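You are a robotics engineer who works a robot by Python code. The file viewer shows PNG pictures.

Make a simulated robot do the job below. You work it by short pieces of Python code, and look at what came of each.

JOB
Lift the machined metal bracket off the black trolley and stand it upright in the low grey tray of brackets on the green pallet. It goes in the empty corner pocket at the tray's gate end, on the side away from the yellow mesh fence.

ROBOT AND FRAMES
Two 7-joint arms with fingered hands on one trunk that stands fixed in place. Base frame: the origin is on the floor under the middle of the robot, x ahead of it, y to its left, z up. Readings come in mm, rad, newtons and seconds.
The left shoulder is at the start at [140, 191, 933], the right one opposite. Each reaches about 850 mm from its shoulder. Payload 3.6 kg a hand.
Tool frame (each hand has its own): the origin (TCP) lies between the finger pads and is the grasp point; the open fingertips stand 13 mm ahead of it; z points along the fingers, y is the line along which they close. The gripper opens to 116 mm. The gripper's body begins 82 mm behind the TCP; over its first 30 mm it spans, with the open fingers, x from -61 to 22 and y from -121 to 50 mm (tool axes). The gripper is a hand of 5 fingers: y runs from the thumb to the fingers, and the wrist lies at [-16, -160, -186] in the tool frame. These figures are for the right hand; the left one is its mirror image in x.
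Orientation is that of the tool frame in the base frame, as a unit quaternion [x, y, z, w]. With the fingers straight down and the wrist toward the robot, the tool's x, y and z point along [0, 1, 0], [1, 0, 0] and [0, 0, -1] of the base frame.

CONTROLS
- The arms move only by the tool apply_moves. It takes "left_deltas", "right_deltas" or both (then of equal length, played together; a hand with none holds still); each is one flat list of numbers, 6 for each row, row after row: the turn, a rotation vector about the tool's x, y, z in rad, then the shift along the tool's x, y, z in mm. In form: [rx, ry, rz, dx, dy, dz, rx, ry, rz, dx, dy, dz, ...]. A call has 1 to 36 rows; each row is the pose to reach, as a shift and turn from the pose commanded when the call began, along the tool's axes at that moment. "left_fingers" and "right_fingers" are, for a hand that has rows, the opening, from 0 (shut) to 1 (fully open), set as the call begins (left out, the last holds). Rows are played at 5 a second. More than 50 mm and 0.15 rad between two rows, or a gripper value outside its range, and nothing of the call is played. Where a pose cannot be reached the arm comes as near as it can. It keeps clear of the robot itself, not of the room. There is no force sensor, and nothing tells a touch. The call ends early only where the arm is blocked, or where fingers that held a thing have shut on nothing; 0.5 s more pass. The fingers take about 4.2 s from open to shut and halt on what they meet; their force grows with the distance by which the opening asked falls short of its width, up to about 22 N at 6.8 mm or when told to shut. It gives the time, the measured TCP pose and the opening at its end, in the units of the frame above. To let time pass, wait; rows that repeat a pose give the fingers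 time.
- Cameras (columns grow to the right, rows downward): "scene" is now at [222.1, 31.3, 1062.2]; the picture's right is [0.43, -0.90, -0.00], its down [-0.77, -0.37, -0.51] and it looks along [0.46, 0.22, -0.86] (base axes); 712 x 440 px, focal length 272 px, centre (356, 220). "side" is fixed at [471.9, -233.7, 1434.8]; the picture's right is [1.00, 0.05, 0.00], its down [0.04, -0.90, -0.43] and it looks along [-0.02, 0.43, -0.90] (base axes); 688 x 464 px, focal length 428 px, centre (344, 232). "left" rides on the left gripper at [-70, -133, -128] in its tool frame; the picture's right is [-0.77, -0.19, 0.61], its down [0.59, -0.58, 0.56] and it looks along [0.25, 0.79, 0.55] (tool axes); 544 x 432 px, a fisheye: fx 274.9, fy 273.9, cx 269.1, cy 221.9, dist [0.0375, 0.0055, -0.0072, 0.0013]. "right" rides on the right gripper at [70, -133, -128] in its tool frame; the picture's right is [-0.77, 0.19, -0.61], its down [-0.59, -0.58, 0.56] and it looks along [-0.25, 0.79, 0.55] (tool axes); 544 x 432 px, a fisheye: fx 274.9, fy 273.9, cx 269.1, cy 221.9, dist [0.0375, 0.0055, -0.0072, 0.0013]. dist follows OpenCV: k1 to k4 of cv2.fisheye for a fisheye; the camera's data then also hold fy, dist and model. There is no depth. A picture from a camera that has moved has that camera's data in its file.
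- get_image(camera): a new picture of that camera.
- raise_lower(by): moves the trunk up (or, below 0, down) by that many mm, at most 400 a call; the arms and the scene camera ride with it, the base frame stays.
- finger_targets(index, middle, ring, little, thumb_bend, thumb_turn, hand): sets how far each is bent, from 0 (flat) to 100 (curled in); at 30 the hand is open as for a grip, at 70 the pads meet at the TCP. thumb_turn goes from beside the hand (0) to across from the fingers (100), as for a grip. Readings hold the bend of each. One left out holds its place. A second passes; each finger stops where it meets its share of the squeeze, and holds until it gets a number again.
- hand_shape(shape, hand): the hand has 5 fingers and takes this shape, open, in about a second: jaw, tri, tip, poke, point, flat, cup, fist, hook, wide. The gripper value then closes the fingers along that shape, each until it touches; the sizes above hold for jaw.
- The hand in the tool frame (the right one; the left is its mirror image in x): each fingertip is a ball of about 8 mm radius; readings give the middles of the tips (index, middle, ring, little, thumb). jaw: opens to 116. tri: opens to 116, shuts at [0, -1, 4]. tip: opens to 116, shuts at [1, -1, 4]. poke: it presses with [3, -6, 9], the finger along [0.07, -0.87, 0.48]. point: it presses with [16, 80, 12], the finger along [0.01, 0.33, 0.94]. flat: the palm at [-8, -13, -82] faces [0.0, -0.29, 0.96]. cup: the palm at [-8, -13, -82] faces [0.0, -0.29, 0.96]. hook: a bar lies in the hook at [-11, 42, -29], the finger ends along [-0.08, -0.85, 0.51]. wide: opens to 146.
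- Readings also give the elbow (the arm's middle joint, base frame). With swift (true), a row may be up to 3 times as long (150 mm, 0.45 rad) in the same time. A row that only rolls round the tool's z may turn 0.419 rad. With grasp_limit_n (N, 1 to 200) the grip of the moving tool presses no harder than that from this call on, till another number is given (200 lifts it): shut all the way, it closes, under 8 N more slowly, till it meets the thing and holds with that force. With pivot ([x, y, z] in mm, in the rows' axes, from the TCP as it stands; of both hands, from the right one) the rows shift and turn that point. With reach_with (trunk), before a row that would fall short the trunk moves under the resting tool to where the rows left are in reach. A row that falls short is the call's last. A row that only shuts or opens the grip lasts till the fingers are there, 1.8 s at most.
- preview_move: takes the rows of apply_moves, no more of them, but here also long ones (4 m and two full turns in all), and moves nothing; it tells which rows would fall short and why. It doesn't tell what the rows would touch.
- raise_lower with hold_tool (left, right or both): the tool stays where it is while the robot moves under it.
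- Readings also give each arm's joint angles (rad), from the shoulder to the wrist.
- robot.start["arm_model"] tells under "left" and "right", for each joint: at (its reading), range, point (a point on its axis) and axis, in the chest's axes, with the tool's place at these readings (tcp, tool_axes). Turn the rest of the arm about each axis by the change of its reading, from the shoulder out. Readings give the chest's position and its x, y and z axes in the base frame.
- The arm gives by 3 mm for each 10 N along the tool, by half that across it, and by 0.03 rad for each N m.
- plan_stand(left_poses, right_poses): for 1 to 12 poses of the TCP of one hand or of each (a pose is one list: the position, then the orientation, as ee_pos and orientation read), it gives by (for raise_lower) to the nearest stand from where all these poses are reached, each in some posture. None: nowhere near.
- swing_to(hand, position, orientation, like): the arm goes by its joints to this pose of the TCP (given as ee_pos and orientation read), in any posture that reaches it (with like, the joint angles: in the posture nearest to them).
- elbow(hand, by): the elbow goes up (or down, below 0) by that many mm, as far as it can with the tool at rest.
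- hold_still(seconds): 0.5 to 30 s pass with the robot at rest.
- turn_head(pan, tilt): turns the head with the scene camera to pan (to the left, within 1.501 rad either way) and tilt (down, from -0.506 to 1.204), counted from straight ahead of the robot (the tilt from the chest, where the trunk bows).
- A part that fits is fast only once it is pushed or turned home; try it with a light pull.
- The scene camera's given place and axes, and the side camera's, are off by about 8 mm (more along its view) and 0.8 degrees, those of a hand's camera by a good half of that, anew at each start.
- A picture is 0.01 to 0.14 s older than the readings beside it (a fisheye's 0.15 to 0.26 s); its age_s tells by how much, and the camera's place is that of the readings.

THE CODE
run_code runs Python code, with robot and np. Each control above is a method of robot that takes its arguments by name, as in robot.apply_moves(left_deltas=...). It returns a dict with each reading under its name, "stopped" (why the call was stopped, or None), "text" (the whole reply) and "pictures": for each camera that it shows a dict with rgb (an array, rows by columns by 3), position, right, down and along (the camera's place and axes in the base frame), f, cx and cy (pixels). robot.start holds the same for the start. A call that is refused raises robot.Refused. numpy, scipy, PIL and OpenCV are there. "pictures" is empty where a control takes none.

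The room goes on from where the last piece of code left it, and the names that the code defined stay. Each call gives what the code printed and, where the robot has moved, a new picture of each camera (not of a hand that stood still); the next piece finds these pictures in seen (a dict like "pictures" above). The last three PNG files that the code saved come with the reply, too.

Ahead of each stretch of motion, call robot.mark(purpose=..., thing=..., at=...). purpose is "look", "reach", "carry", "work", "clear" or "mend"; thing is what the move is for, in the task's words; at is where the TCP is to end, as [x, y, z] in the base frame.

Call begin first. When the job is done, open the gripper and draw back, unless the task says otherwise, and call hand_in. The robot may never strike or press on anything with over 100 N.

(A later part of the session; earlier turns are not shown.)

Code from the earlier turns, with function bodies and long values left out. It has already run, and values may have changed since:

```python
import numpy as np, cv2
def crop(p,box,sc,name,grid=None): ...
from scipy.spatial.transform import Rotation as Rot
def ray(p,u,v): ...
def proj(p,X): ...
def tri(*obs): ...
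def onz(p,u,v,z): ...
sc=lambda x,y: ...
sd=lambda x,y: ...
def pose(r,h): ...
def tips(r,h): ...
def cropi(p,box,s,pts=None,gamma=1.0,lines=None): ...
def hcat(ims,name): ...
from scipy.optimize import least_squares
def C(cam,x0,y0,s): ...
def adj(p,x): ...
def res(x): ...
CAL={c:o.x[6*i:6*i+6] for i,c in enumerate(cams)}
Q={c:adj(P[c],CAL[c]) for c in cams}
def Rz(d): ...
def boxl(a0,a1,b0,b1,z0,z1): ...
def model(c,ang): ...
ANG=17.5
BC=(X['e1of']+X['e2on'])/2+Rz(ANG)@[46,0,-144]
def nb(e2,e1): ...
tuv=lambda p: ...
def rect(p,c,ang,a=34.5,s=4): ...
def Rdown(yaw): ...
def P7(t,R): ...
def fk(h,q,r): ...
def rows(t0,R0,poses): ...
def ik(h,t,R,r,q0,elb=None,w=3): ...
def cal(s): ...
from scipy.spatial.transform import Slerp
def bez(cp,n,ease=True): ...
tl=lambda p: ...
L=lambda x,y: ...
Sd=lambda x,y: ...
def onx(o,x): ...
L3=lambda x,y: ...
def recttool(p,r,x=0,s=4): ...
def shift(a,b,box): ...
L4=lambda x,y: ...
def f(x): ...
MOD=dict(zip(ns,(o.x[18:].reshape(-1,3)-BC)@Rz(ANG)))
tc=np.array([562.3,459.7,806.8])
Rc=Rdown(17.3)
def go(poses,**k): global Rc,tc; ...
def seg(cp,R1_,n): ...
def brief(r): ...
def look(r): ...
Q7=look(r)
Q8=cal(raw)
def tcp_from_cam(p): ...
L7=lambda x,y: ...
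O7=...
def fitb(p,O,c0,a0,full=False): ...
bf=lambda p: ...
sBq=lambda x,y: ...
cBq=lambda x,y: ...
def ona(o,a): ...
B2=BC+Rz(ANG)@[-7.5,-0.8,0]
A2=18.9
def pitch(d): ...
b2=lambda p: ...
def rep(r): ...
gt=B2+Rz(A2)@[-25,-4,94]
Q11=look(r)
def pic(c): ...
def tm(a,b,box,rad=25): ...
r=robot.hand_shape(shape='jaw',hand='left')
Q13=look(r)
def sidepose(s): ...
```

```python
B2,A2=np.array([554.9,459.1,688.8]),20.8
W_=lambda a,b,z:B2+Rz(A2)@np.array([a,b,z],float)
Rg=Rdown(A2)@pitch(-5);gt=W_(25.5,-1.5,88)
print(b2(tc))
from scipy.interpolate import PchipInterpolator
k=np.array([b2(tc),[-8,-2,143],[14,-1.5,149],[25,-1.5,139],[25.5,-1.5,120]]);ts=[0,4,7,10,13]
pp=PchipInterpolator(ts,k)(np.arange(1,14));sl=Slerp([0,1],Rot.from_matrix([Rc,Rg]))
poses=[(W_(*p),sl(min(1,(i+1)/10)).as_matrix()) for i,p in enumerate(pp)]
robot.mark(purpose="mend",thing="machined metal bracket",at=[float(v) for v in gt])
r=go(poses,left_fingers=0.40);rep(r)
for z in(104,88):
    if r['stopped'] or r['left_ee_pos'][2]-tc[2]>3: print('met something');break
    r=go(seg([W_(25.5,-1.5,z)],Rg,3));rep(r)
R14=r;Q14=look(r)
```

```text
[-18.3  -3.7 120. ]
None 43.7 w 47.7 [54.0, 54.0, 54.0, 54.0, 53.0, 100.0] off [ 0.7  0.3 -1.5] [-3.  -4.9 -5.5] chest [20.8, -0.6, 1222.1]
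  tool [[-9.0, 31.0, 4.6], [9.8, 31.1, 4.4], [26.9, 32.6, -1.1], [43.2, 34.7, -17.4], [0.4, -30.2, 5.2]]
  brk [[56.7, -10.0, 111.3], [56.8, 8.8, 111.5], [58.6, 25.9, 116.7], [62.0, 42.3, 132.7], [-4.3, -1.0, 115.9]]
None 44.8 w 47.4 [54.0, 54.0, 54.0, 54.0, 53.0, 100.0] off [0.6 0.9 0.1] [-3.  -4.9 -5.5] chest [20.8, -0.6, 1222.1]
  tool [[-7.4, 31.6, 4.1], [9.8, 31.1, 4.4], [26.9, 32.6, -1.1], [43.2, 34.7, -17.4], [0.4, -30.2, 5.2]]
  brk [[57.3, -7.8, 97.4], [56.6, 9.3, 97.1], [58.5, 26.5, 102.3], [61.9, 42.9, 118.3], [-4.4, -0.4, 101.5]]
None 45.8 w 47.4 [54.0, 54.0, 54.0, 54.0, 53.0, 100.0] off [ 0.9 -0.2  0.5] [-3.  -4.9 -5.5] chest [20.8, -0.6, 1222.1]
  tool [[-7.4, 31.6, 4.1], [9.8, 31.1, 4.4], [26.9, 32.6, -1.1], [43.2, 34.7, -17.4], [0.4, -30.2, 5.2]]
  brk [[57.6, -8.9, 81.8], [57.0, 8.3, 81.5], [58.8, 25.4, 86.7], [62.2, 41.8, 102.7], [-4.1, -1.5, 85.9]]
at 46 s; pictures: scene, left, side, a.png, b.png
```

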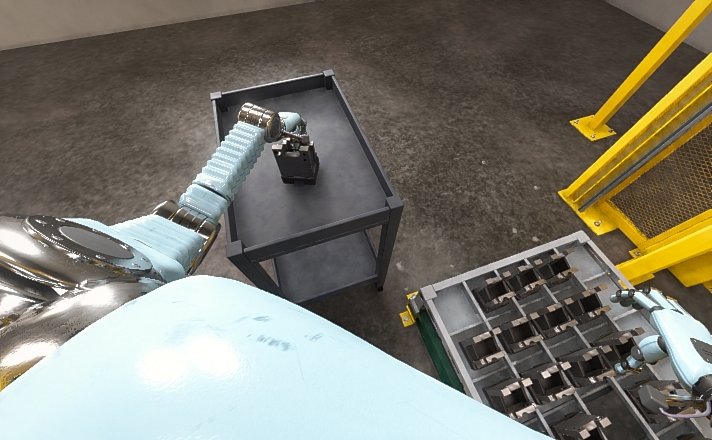

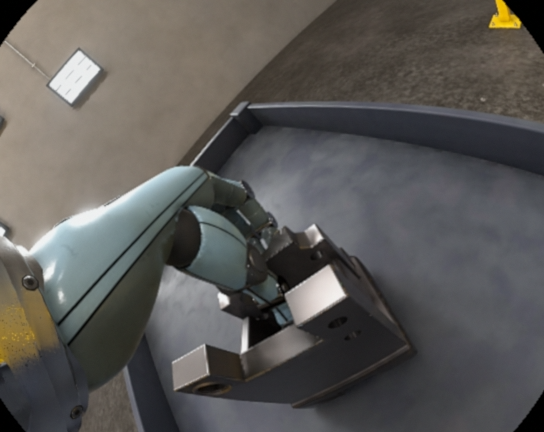

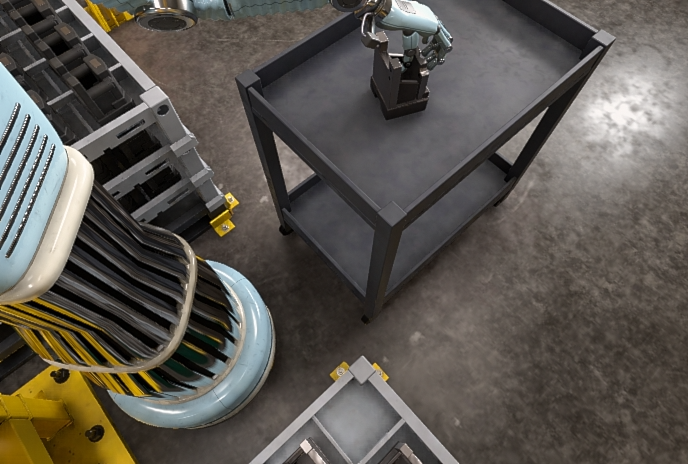

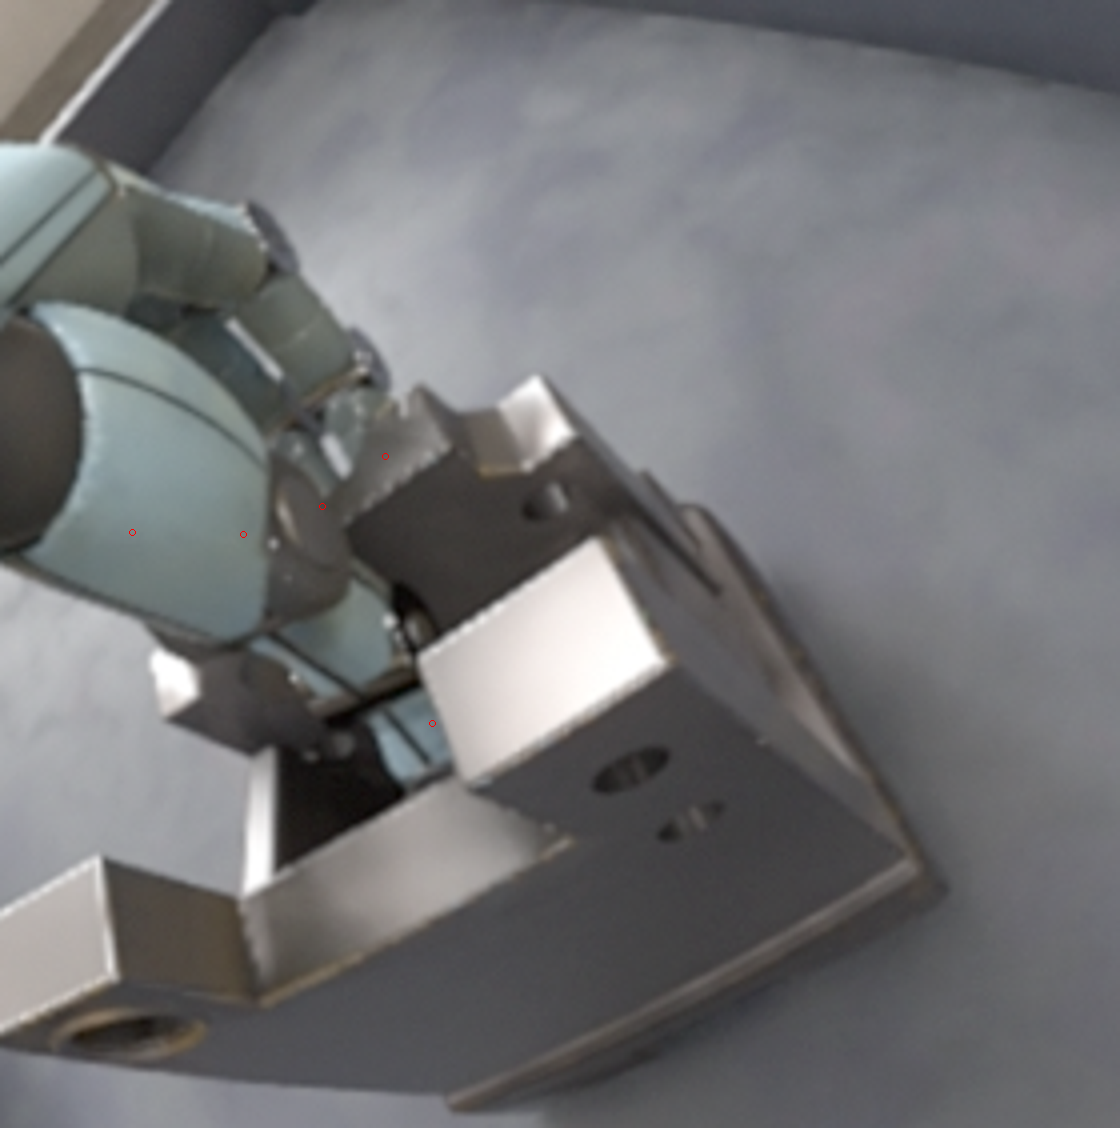

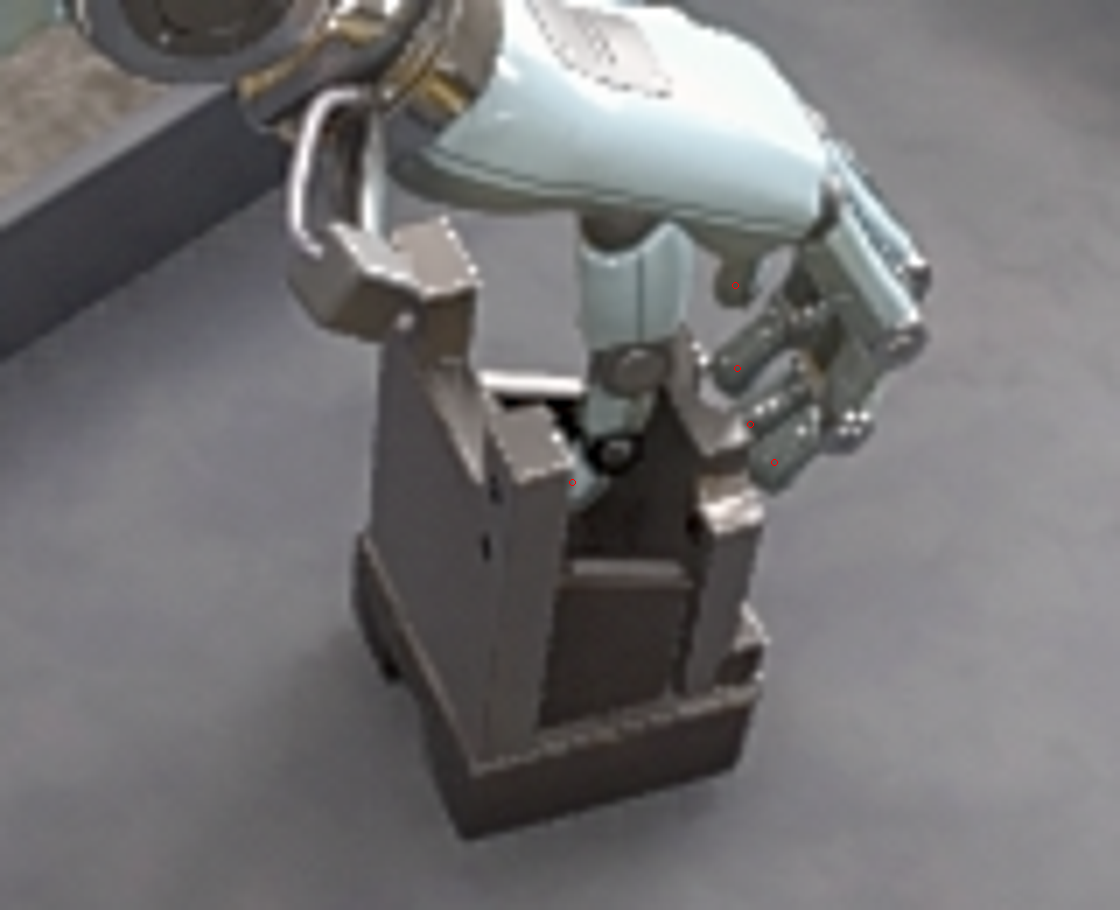

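```python
t_,M_=pose(R14,'left')
for n,b,x in[('cmc',(620,225),-14),('mcp',(632,368),-15.5),('ip',(617,452),-11),('idip',(850,430),-17),('ipip',(903,340),-17)]:
    o_,d_=ray(Q14['side'],320+b[0]/7,b[1]/7);o_=M_.T@(o_-t_);d_=M_.T@d_;print(n,o_+d_*(x-o_[0])/d_[0])
O={'e2on':L7(672,660),'e2of':L7(468,788),'e2in':L7(603,537),'btnl':L7(918,862),'bbnl':L7(948,893),'h1':L7(631,770),'h2':L7(689,822),'p2no':L7(420,385),'sad':L7(580,841),'ring':L7(125,1033),'btfl':L7(447,1104)}
c,R,a,tilt,e=fitb(Q14['left'],O,B2,A2);print(b2(c),a,e)
hcat([recttool(Q14['side'],R14,-10),cropi(Q14['side'],(385,20,460,90),9,None,.5)],'a.png')
```

```text
cmc [-14.  -43.7 -95.3]
mcp [-15.5 -30.2 -48.7]
ip [-11.  -25.2 -14.9]
idip [-17.   46.7 -13.1]
ipip [-17.   54.2 -43.1]
[-2.3 -1.4 -2. ] 21.54838146521755 1.720646627148426
at 46 s; pictures: a.png
```

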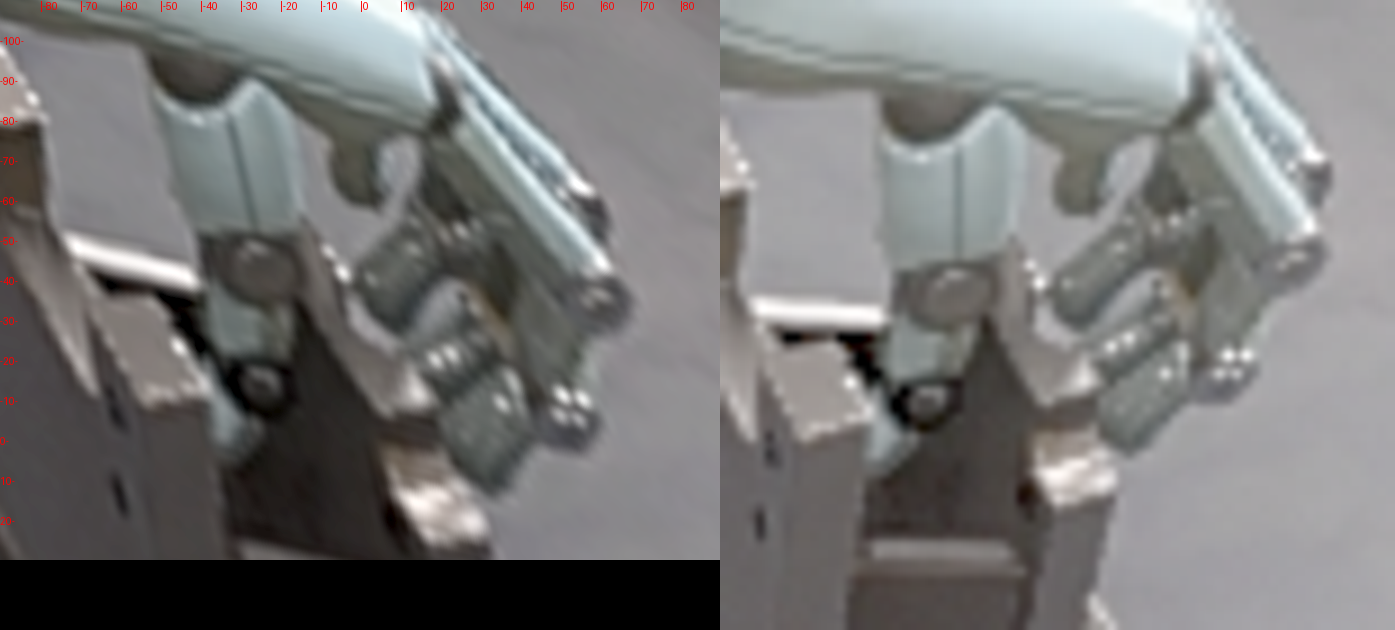

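```python
gt=W_(20.3,-2,81)
robot.mark(purpose="mend",thing="machined metal bracket",at=[float(v) for v in gt])
r=go(seg([gt],Rg,3)+[(gt,Rg)]*8,left_fingers=0.0);rep(r)
R15=r;Q15=look(r);print(sidepose(Q15['side']))
```

```text
None 48.0 w 13.5 [65.0, 65.0, 65.0, 68.0, 65.0, 100.0] off [ 3.  -0.  -0.8] [-6.3 -2.5 -2.8] chest [22.9, 0.6, 1220.7]
  tool [[-8.7, 14.8, 4.4], [9.8, 14.4, 4.6], [27.0, 14.9, -0.9], [44.6, 14.1, -17.3], [0.3, -13.0, 1.0]]
  brk [[37.7, -10.7, 74.6], [37.3, 7.8, 74.4], [38.1, 25.0, 79.8], [38.6, 42.7, 96.2], [10.3, -1.7, 80.3]]
[-4.8  2.2] 0.92
[-5.5  0.5] 0.98
(array([554.9, 459.1, 688.8]), np.float64(20.61572687348108))
at 48 s; pictures: scene, left, side, a.png, b.png
```

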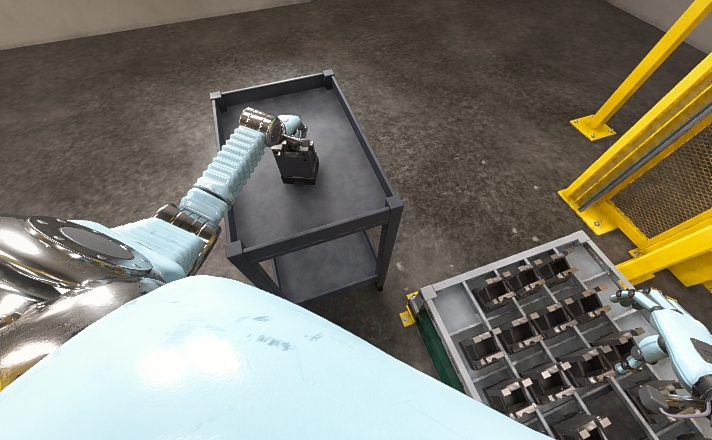

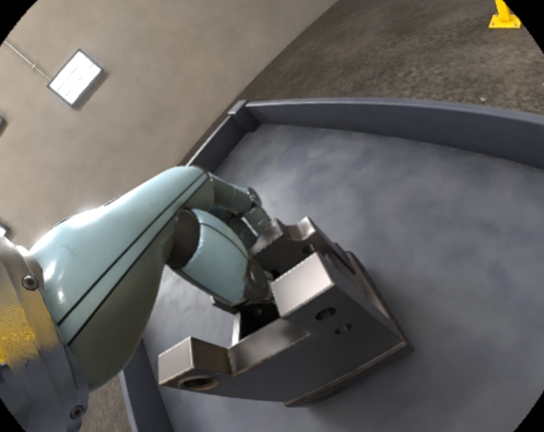

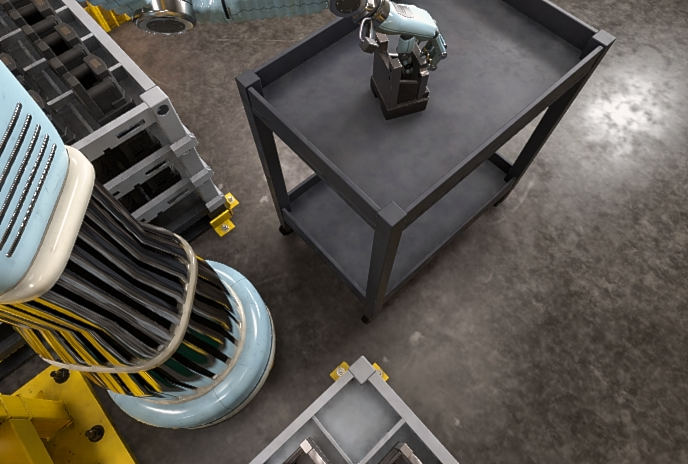

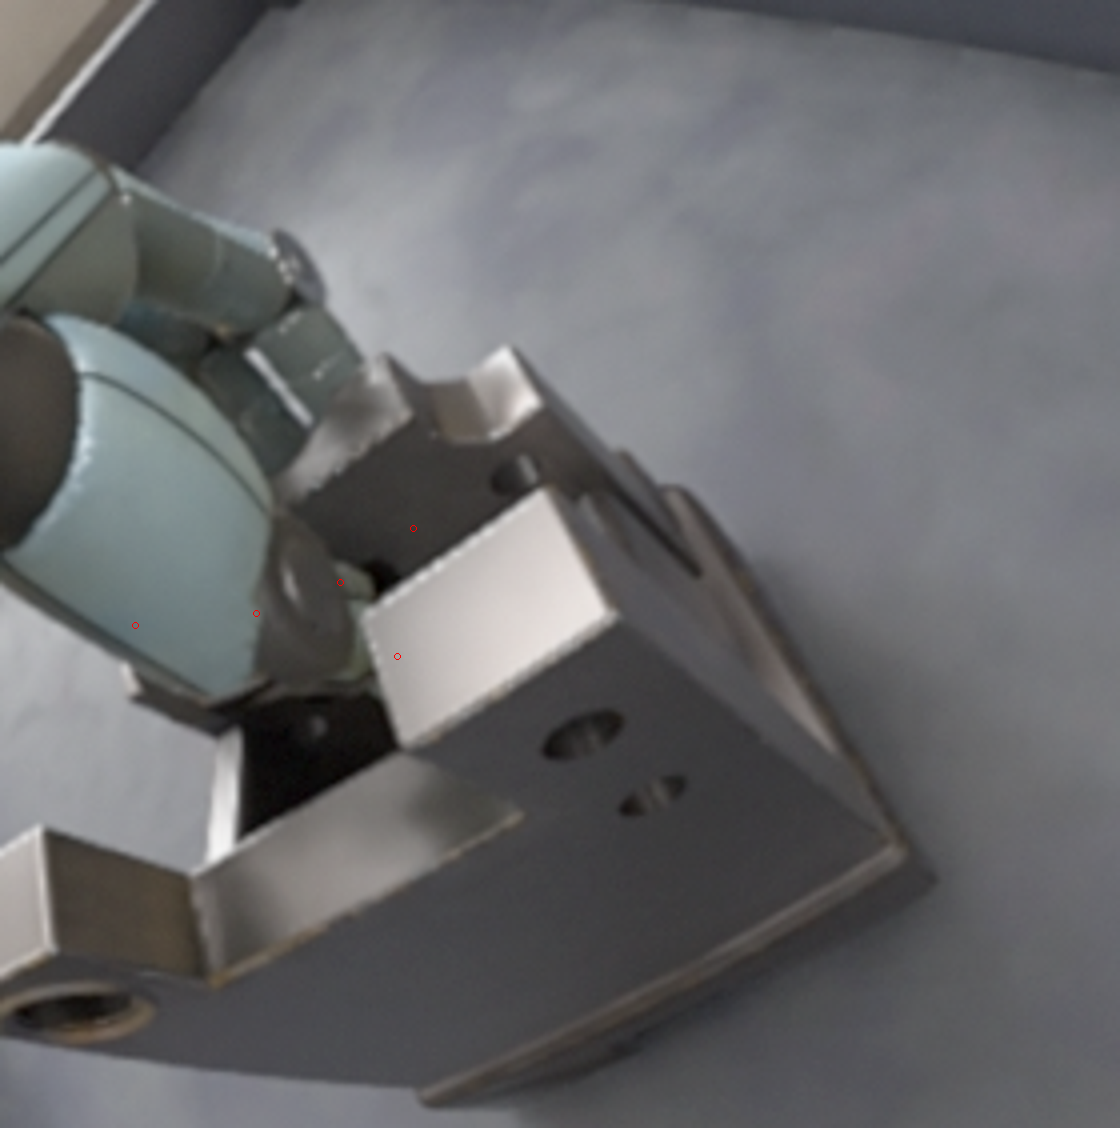

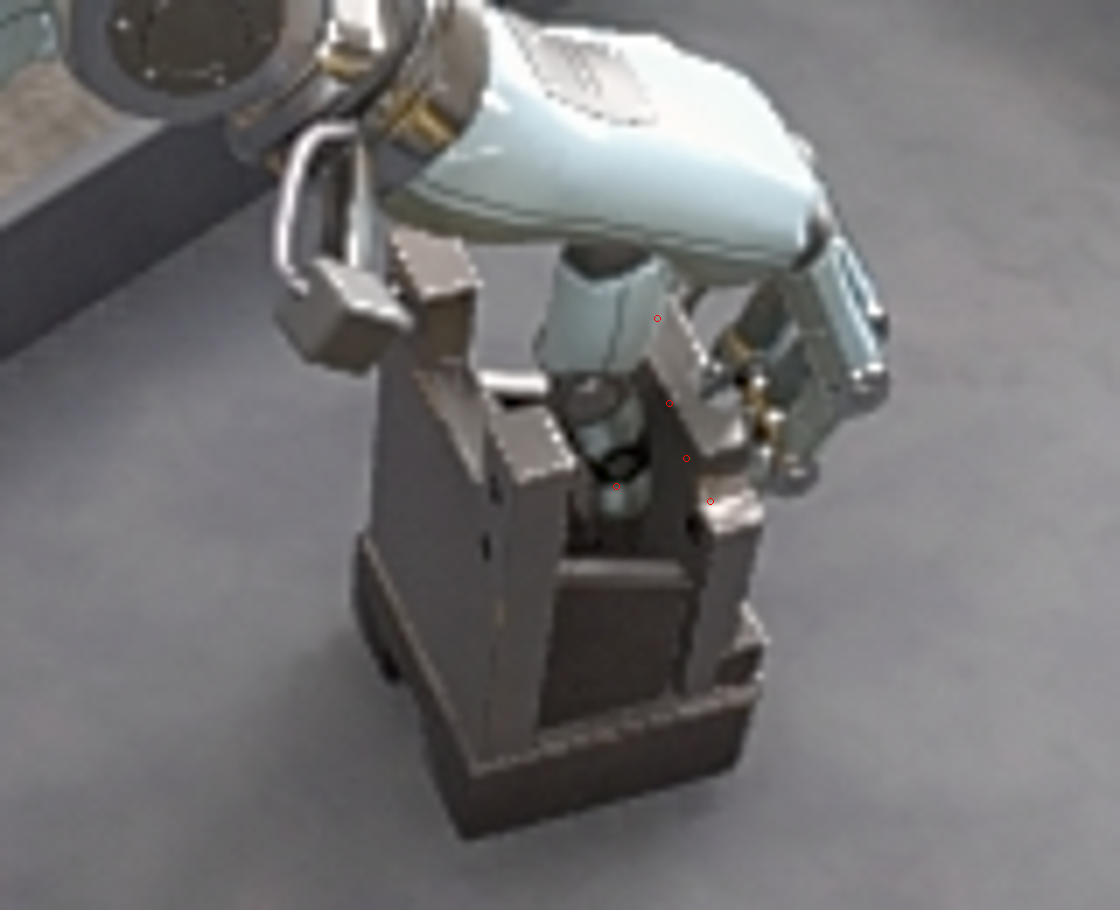

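```python
gt=W_(22,-2,81+20);Rg=Rdown(A2)@pitch(-13)
robot.mark(purpose="carry",thing="machined metal bracket",at=[float(v) for v in gt])
r=go(seg([gt],Rg,9));rep(r)
R16=r;Q16=look(r);print(sidepose(Q16['side']))
```

```text
None 50.1 w 13.9 [64.0, 63.0, 66.0, 69.0, 65.0, 100.0] off [ -0.    0.7 -11. ] [-1.1  2.  -5.2] chest [23.1, 2.0, 1220.5]
  tool [[-8.8, 15.6, 5.2], [10.0, 17.3, 4.9], [27.0, 14.9, -0.9], [44.1, 12.9, -16.6], [0.3, -13.0, 1.0]]
  brk [[36.1, -10.0, 81.4], [37.7, 8.8, 81.4], [36.6, 25.8, 87.6], [38.1, 42.8, 103.4], [9.1, -1.1, 91.9]]
[-6.   2.5] 0.91
[-6.8  0.3] 0.99
(array([551.5, 458.5, 688.8]), np.float64(21.541577875302977))
at 50 s; pictures: scene, left, side, a.png, b.png
```

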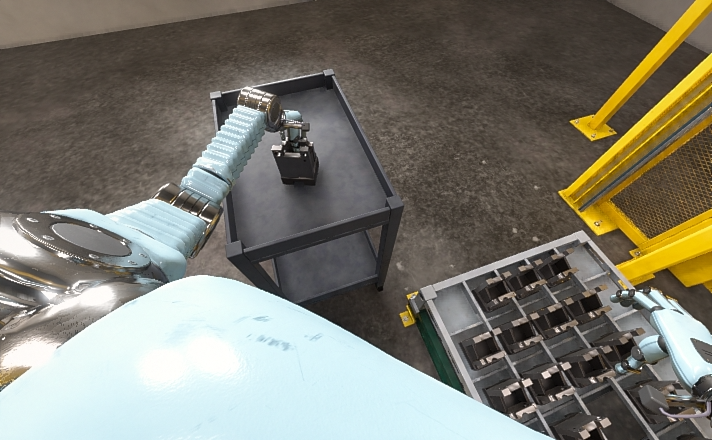

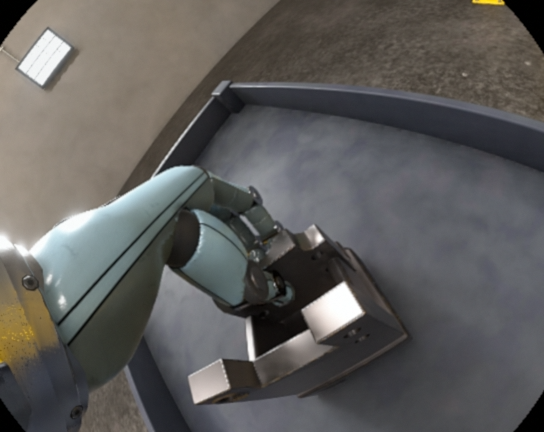

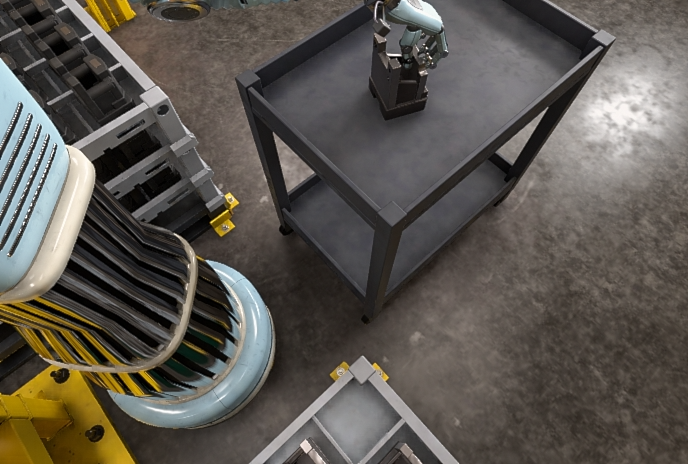

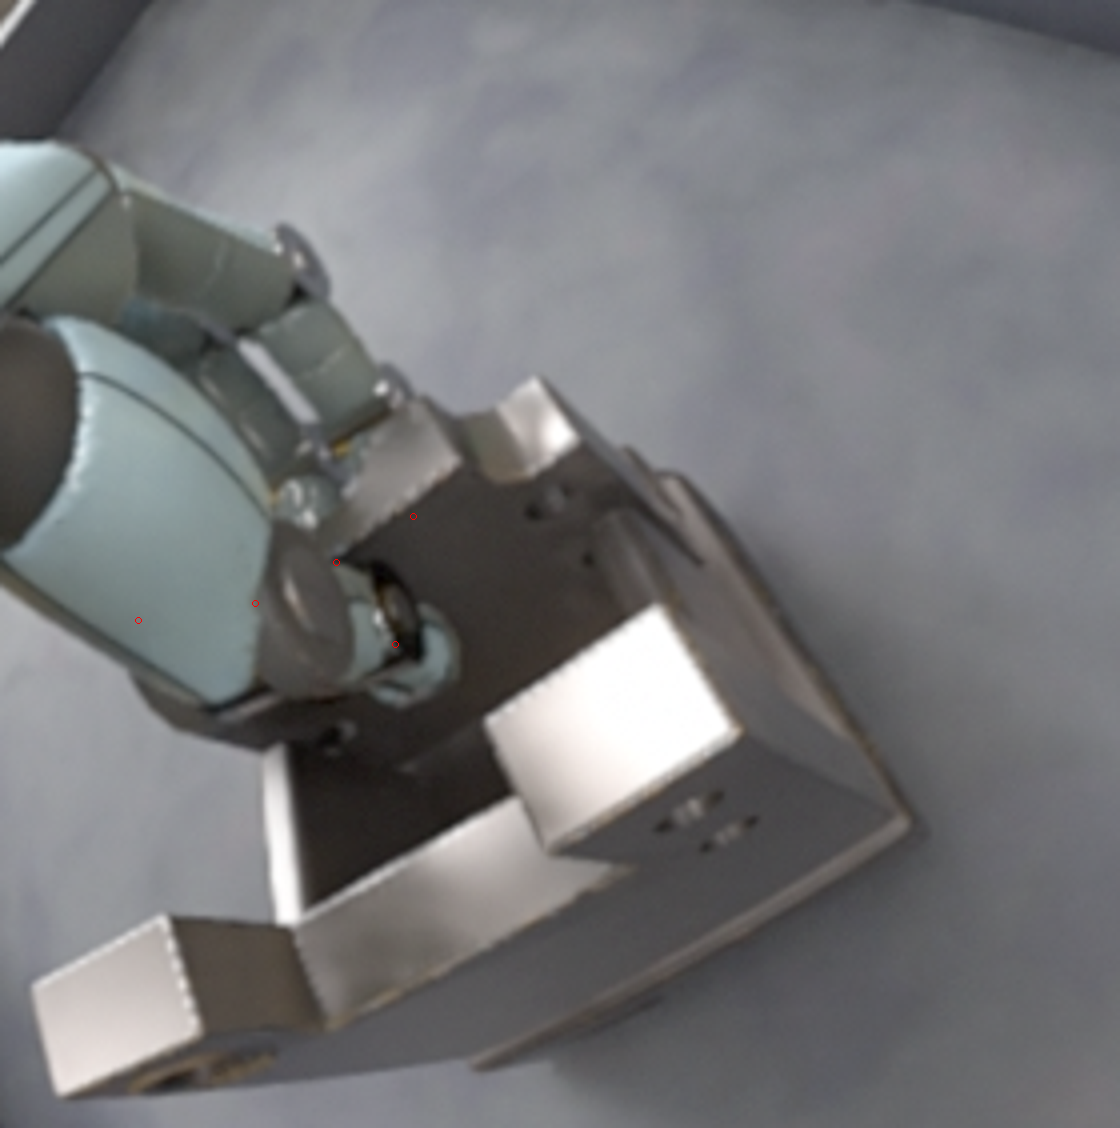

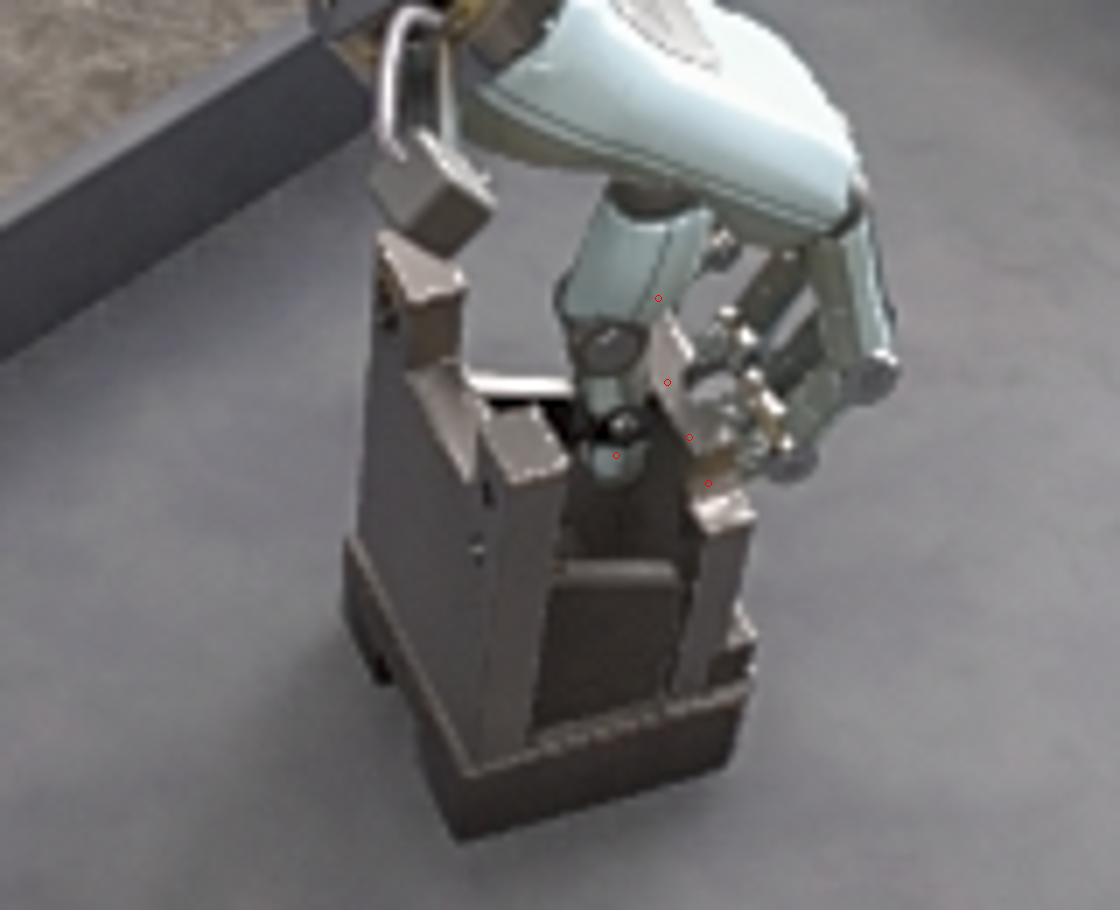

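```python
O15={'e2on':L7(618,615),'e2of':L7(405,750),'e2in':L7(548,487),'btnl':L7(905,848),'bbnl':L7(936,880),'h1':L7(583,735),'h2':L7(652,796),'p2no':L7(385,354),'sad':L7(524,817),'ring':L7(80,1010),'btfl':L7(420,1100),'e1in':L7(43,826),'p2ni':L7(415,420),'p2s':L7(510,346),'p2si':L7(542,402),'p2h':L7(516,477)}
O16={'e2on':L7(742,733),'e2of':L7(552,852),'e2in':L7(660,603),'btnl':L7(915,822),'h1':L7(688,813),'h2':L7(730,835),'p2no':L7(425,395),'sad':L7(635,871),'ring':L7(200,1072),'btfl':L7(470,1068),'e1in':L7(167,914),'p2ni':L7(462,462),'p2s':L7(538,376),'p2si':L7(579,440),'p2h':L7(549,505)}
O14=dict(O);O14.update({'e1in':L7(102,855),'p2ni':L7(452,447),'p2s':L7(541,375),'p2si':L7(578,434),'p2h':L7(547,503)})
new={'e1in':[-30,22,144],'p2ni':[19,-32,117],'p2s':[34,-47,102],'p2si':[19,-47,102],'p2h':[19,-35,92]}
for n in new: MOD[n]=np.array(new[n],float)
views=[(Q7['left'],O7),(Q14['left'],O14),(Q15['left'],O15),(Q16['left'],O16)]
ns=list(MOD);M0=np.array([MOD[n] for n in ns])
def f(x):
    Xs=dict(zip(ns,x[24:].reshape(-1,3)));r=list(((x[24:].reshape(-1,3)-M0)/np.array([3 if n in new else 1 for n in ns])[:,None]).ravel())
    for k,(p,O_) in enumerate(views):
        R=Rz(A2)@Rot.from_rotvec(x[6*k:6*k+3]).as_matrix();c=W_(*x[6*k+3:6*k+6])
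        r+=list(((proj(p,c+np.array([Xs[n] for n in O_])@R.T)-np.array(list(O_.values())))/.6).ravel())
    return np.array(r)
o=least_squares(f,np.r_[np.zeros(24),M0.ravel()],x_scale='jac',loss='soft_l1');print(o.cost)
for k in range(4):print(np.degrees(o.x[6*k:6*k+3]),o.x[6*k+3:6*k+6])
MOD=dict(zip(ns,o.x[24:].reshape(-1,3)));print(MOD)
print([tm(Q15['side'],Q16['side'],bx,8) for bx in[(387,56,402,71),(418,66,431,80),(380,100,400,122)]])
hcat([recttool(Q15['side'],R15,-10),recttool(Q16['side'],R16,-10)],'a.png')
```

```text
22.442509214779612
[-0.   0.3 -1.9] [ 6.1 -3.4 -1.1]
[-0.1  0.2  0.7] [-2.7 -1.7 -1.8]
[-0.3 -0.   0.8] [-1.3 -3.3 -0.3]
[-0.1  0.5  1.7] [-6.4 -2.7 -0. ]
{'e2on': array([-45.9, -50.4, 143.8]), 'e2of': array([-45.6, -27. , 143.5]), 'e2in': array([-29.6, -50.1, 143.5]), 'btnl': array([-48.1, -51.3,  31.8]), 'bbnl': array([-48.9, -50.8,  -0.3]), 'h1': array([-46.3, -38.5, 129.4]), 'h2': array([-46.3, -36.4, 107.4]), 'p2no': array([ 34.8, -31.4, 116.5]), 'sad': array([-46.2, -26.7, 119.8]), 'ring': array([-46.3,  35.8, 130.5]), 'btfl': array([-47.3,  51. ,  32.7]), 'e1in': array([-29.4,  22. , 144.3]), 'p2ni': array([ 20.7, -31.1, 115. ]), 'p2s': array([ 35. , -46.4, 101.4]), 'p2si': array([ 19.5, -46.5, 102.1]), 'p2h': array([ 19.4, -34.9,  92. ])}
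[(array([-1.2,  0.3]), 0.88), (array([-1.2, -0.2]), 0.97), (array([-1.2,  0.3]), 0.96)]
at 50 s; pictures: a.png
```

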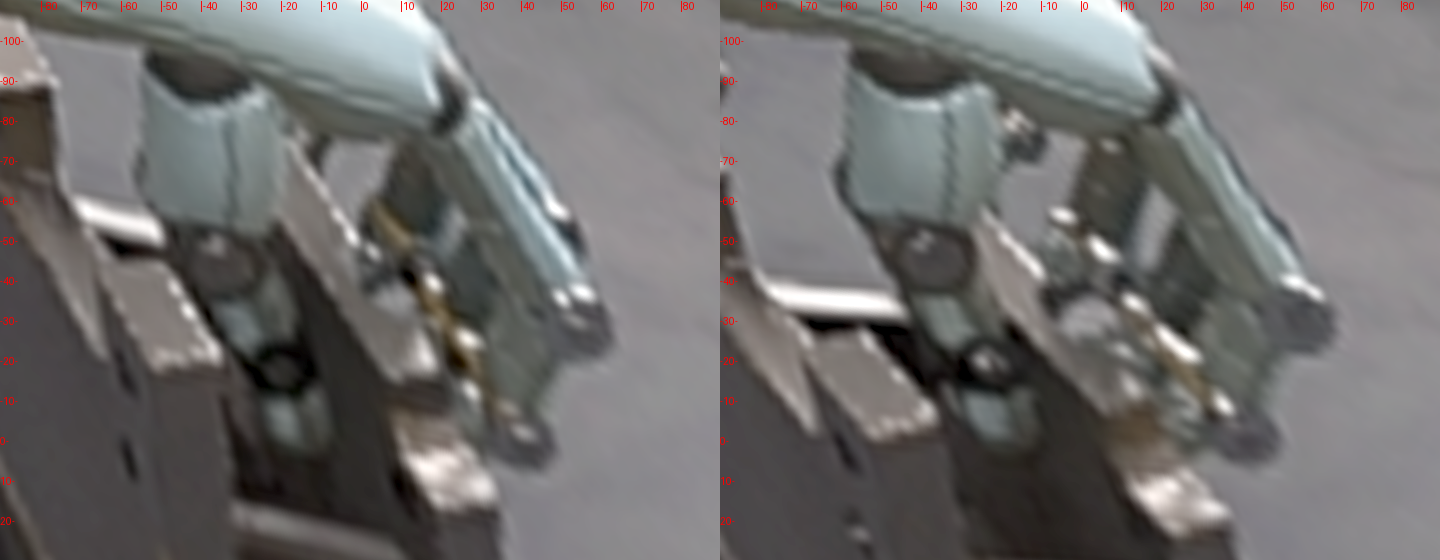

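```python
gt=W_(21,-2,99);Rg=Rdown(A2+0.7)@pitch(-24)
robot.mark(purpose="mend",thing="machined metal bracket",at=[float(v) for v in gt])
r=go(seg([gt],Rg,8));rep(r)
R17=r;Q17=look(r);print([tm(Q16['side'],Q17['side'],bx,8) for bx in[(386,56,401,71),(417,92,432,112),(379,100,399,122)]])
```

```text
None 51.9 w 17.3 [63.0, 63.0, 65.0, 69.0, 65.0, 100.0] off [ 1.4  1.4 -7.6] [-34.5  -4.   -0.6] chest [22.8, 0.0, 1220.7]
  tool [[-10.6, 17.5, 4.0], [9.9, 18.9, 4.6], [27.0, 14.9, -0.9], [44.1, 12.9, -16.6], [0.3, -15.2, 3.1]]
  brk [[37.3, -11.0, 81.2], [38.1, 9.5, 80.0], [36.2, 26.6, 86.6], [40.0, 43.8, 101.8], [7.2, -0.5, 94.2]]
[(array([0., 0.]), 0.96), (array([0., 0.]), 1.0), (array([0., 0.]), 0.99)]
at 52 s; pictures: scene, left, side, a.png, b.png
```

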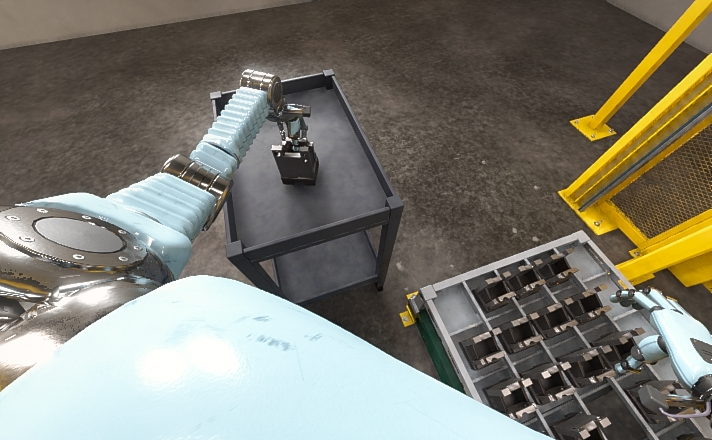

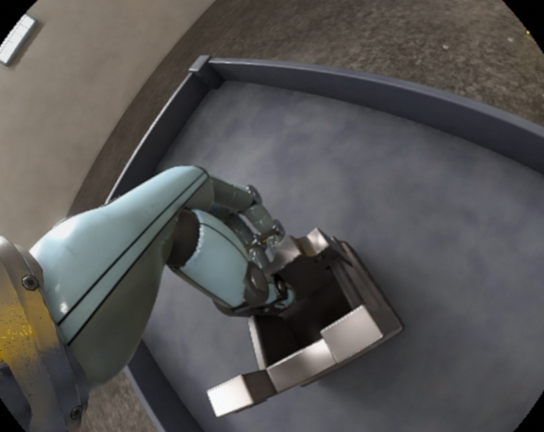

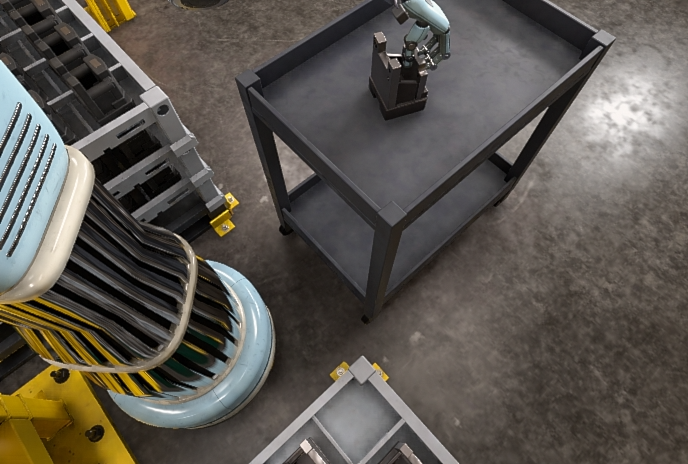

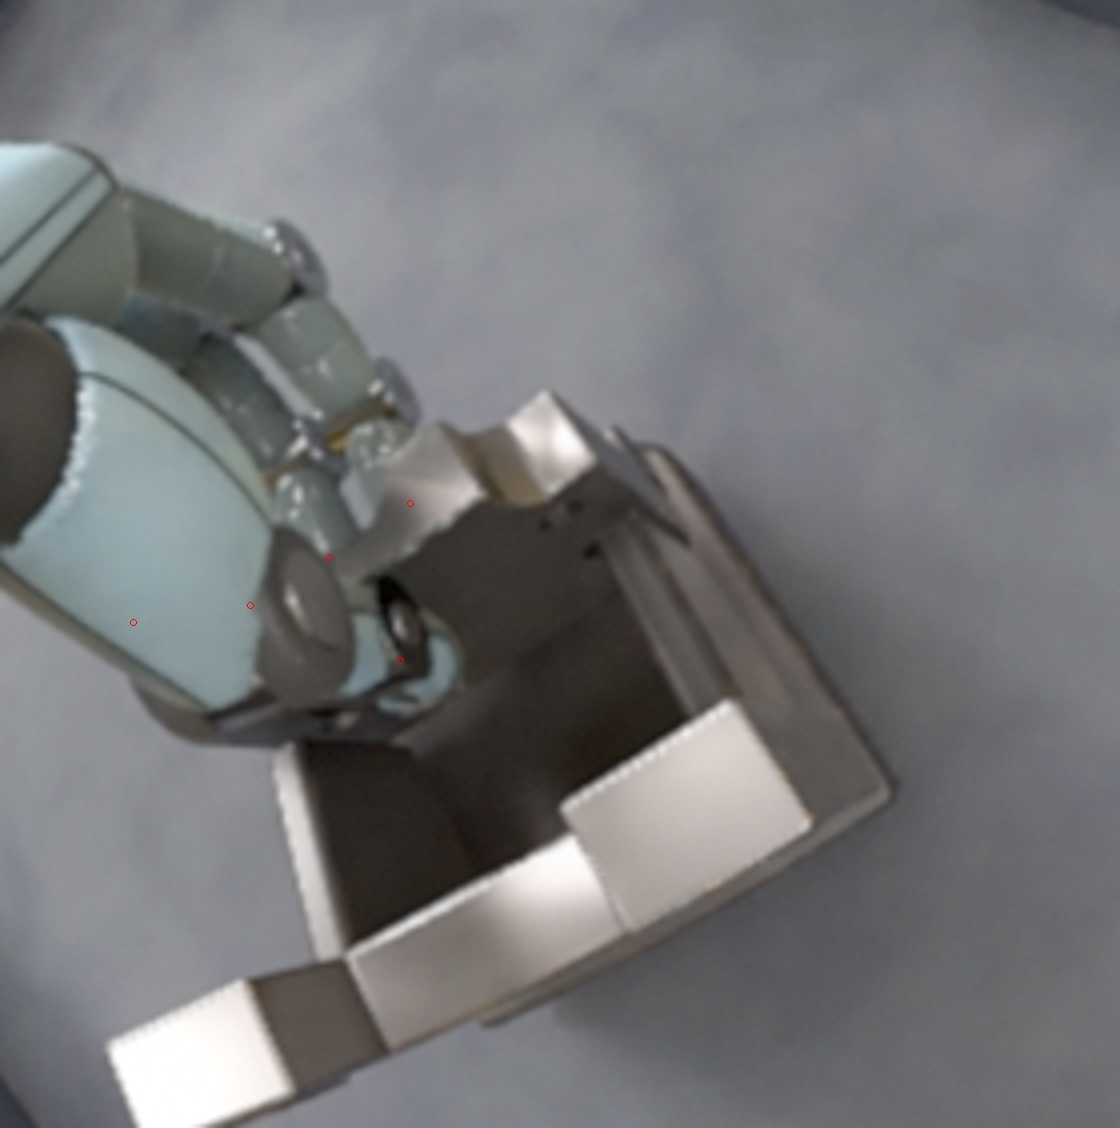

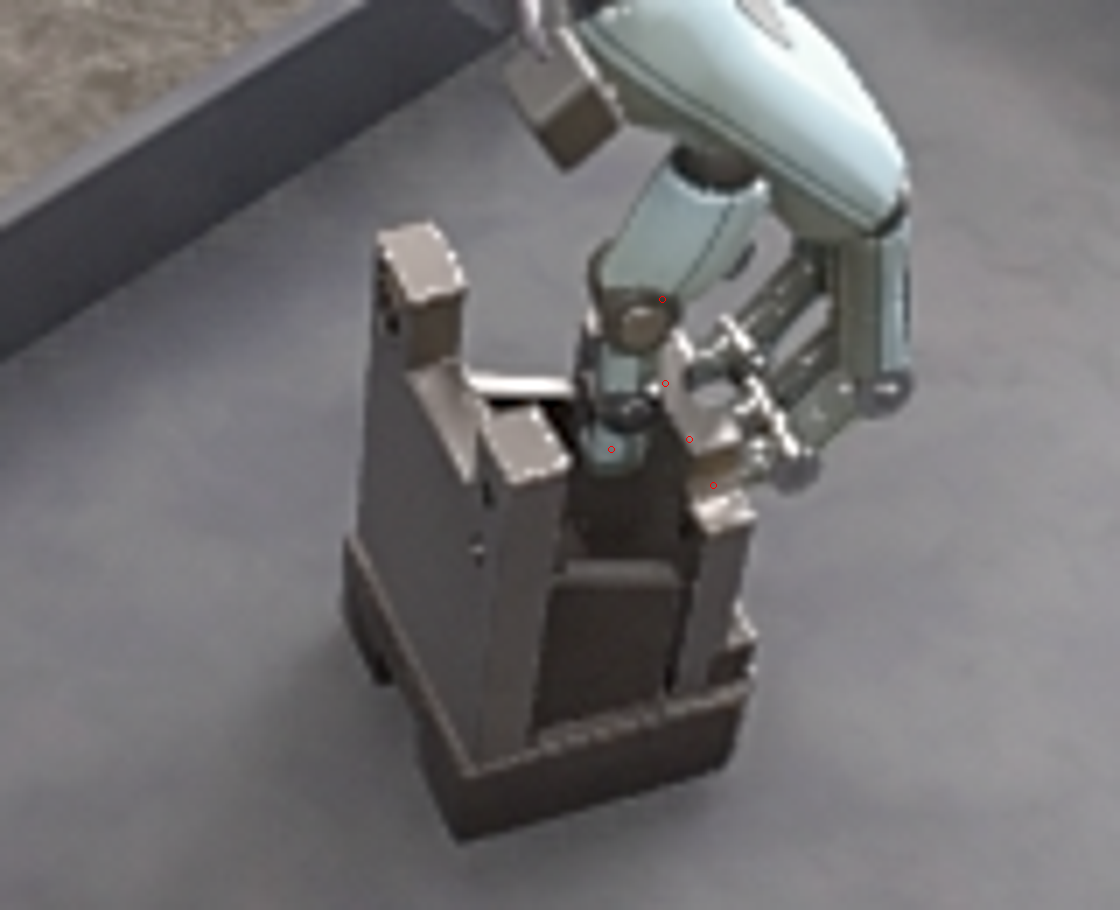

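```python
gt=W_(21,-2,114);Rg=Rdown(A2+0.7)@pitch(-28)
robot.mark(purpose="carry",thing="machined metal bracket",at=[float(v) for v in gt])
r=go(seg([gt],Rg,8)+[(gt,Rg)]*2);rep(r)
R18=r;Q18=look(r);print([tm(Q16['side'],Q18['side'],bx,8) for bx in[(386,56,401,71),(417,92,432,112),(379,100,399,122)]])
```

```text
None 54.0 w 18.1 [62.0, 61.0, 64.0, 69.0, 65.0, 100.0] off [  0.4   1.1 -12.3] [-26.9   0.1  -1.9] chest [24.0, 1.9, 1220.5]
  tool [[-9.8, 19.0, 5.4], [10.1, 19.7, 5.8], [26.7, 17.0, 0.0], [43.9, 11.6, -16.9], [0.3, -15.2, 3.1]]
  brk [[36.1, -10.5, 88.4], [36.3, 9.4, 87.7], [36.2, 26.0, 94.1], [38.7, 43.2, 111.7], [6.4, -0.9, 105.7]]
[(array([-0.3,  0. ]), 0.9), (array([-0.2,  0.2]), 0.99), (array([-0.2,  0.2]), 0.97)]
at 54 s; pictures: scene, left, side, a.png, b.png
```

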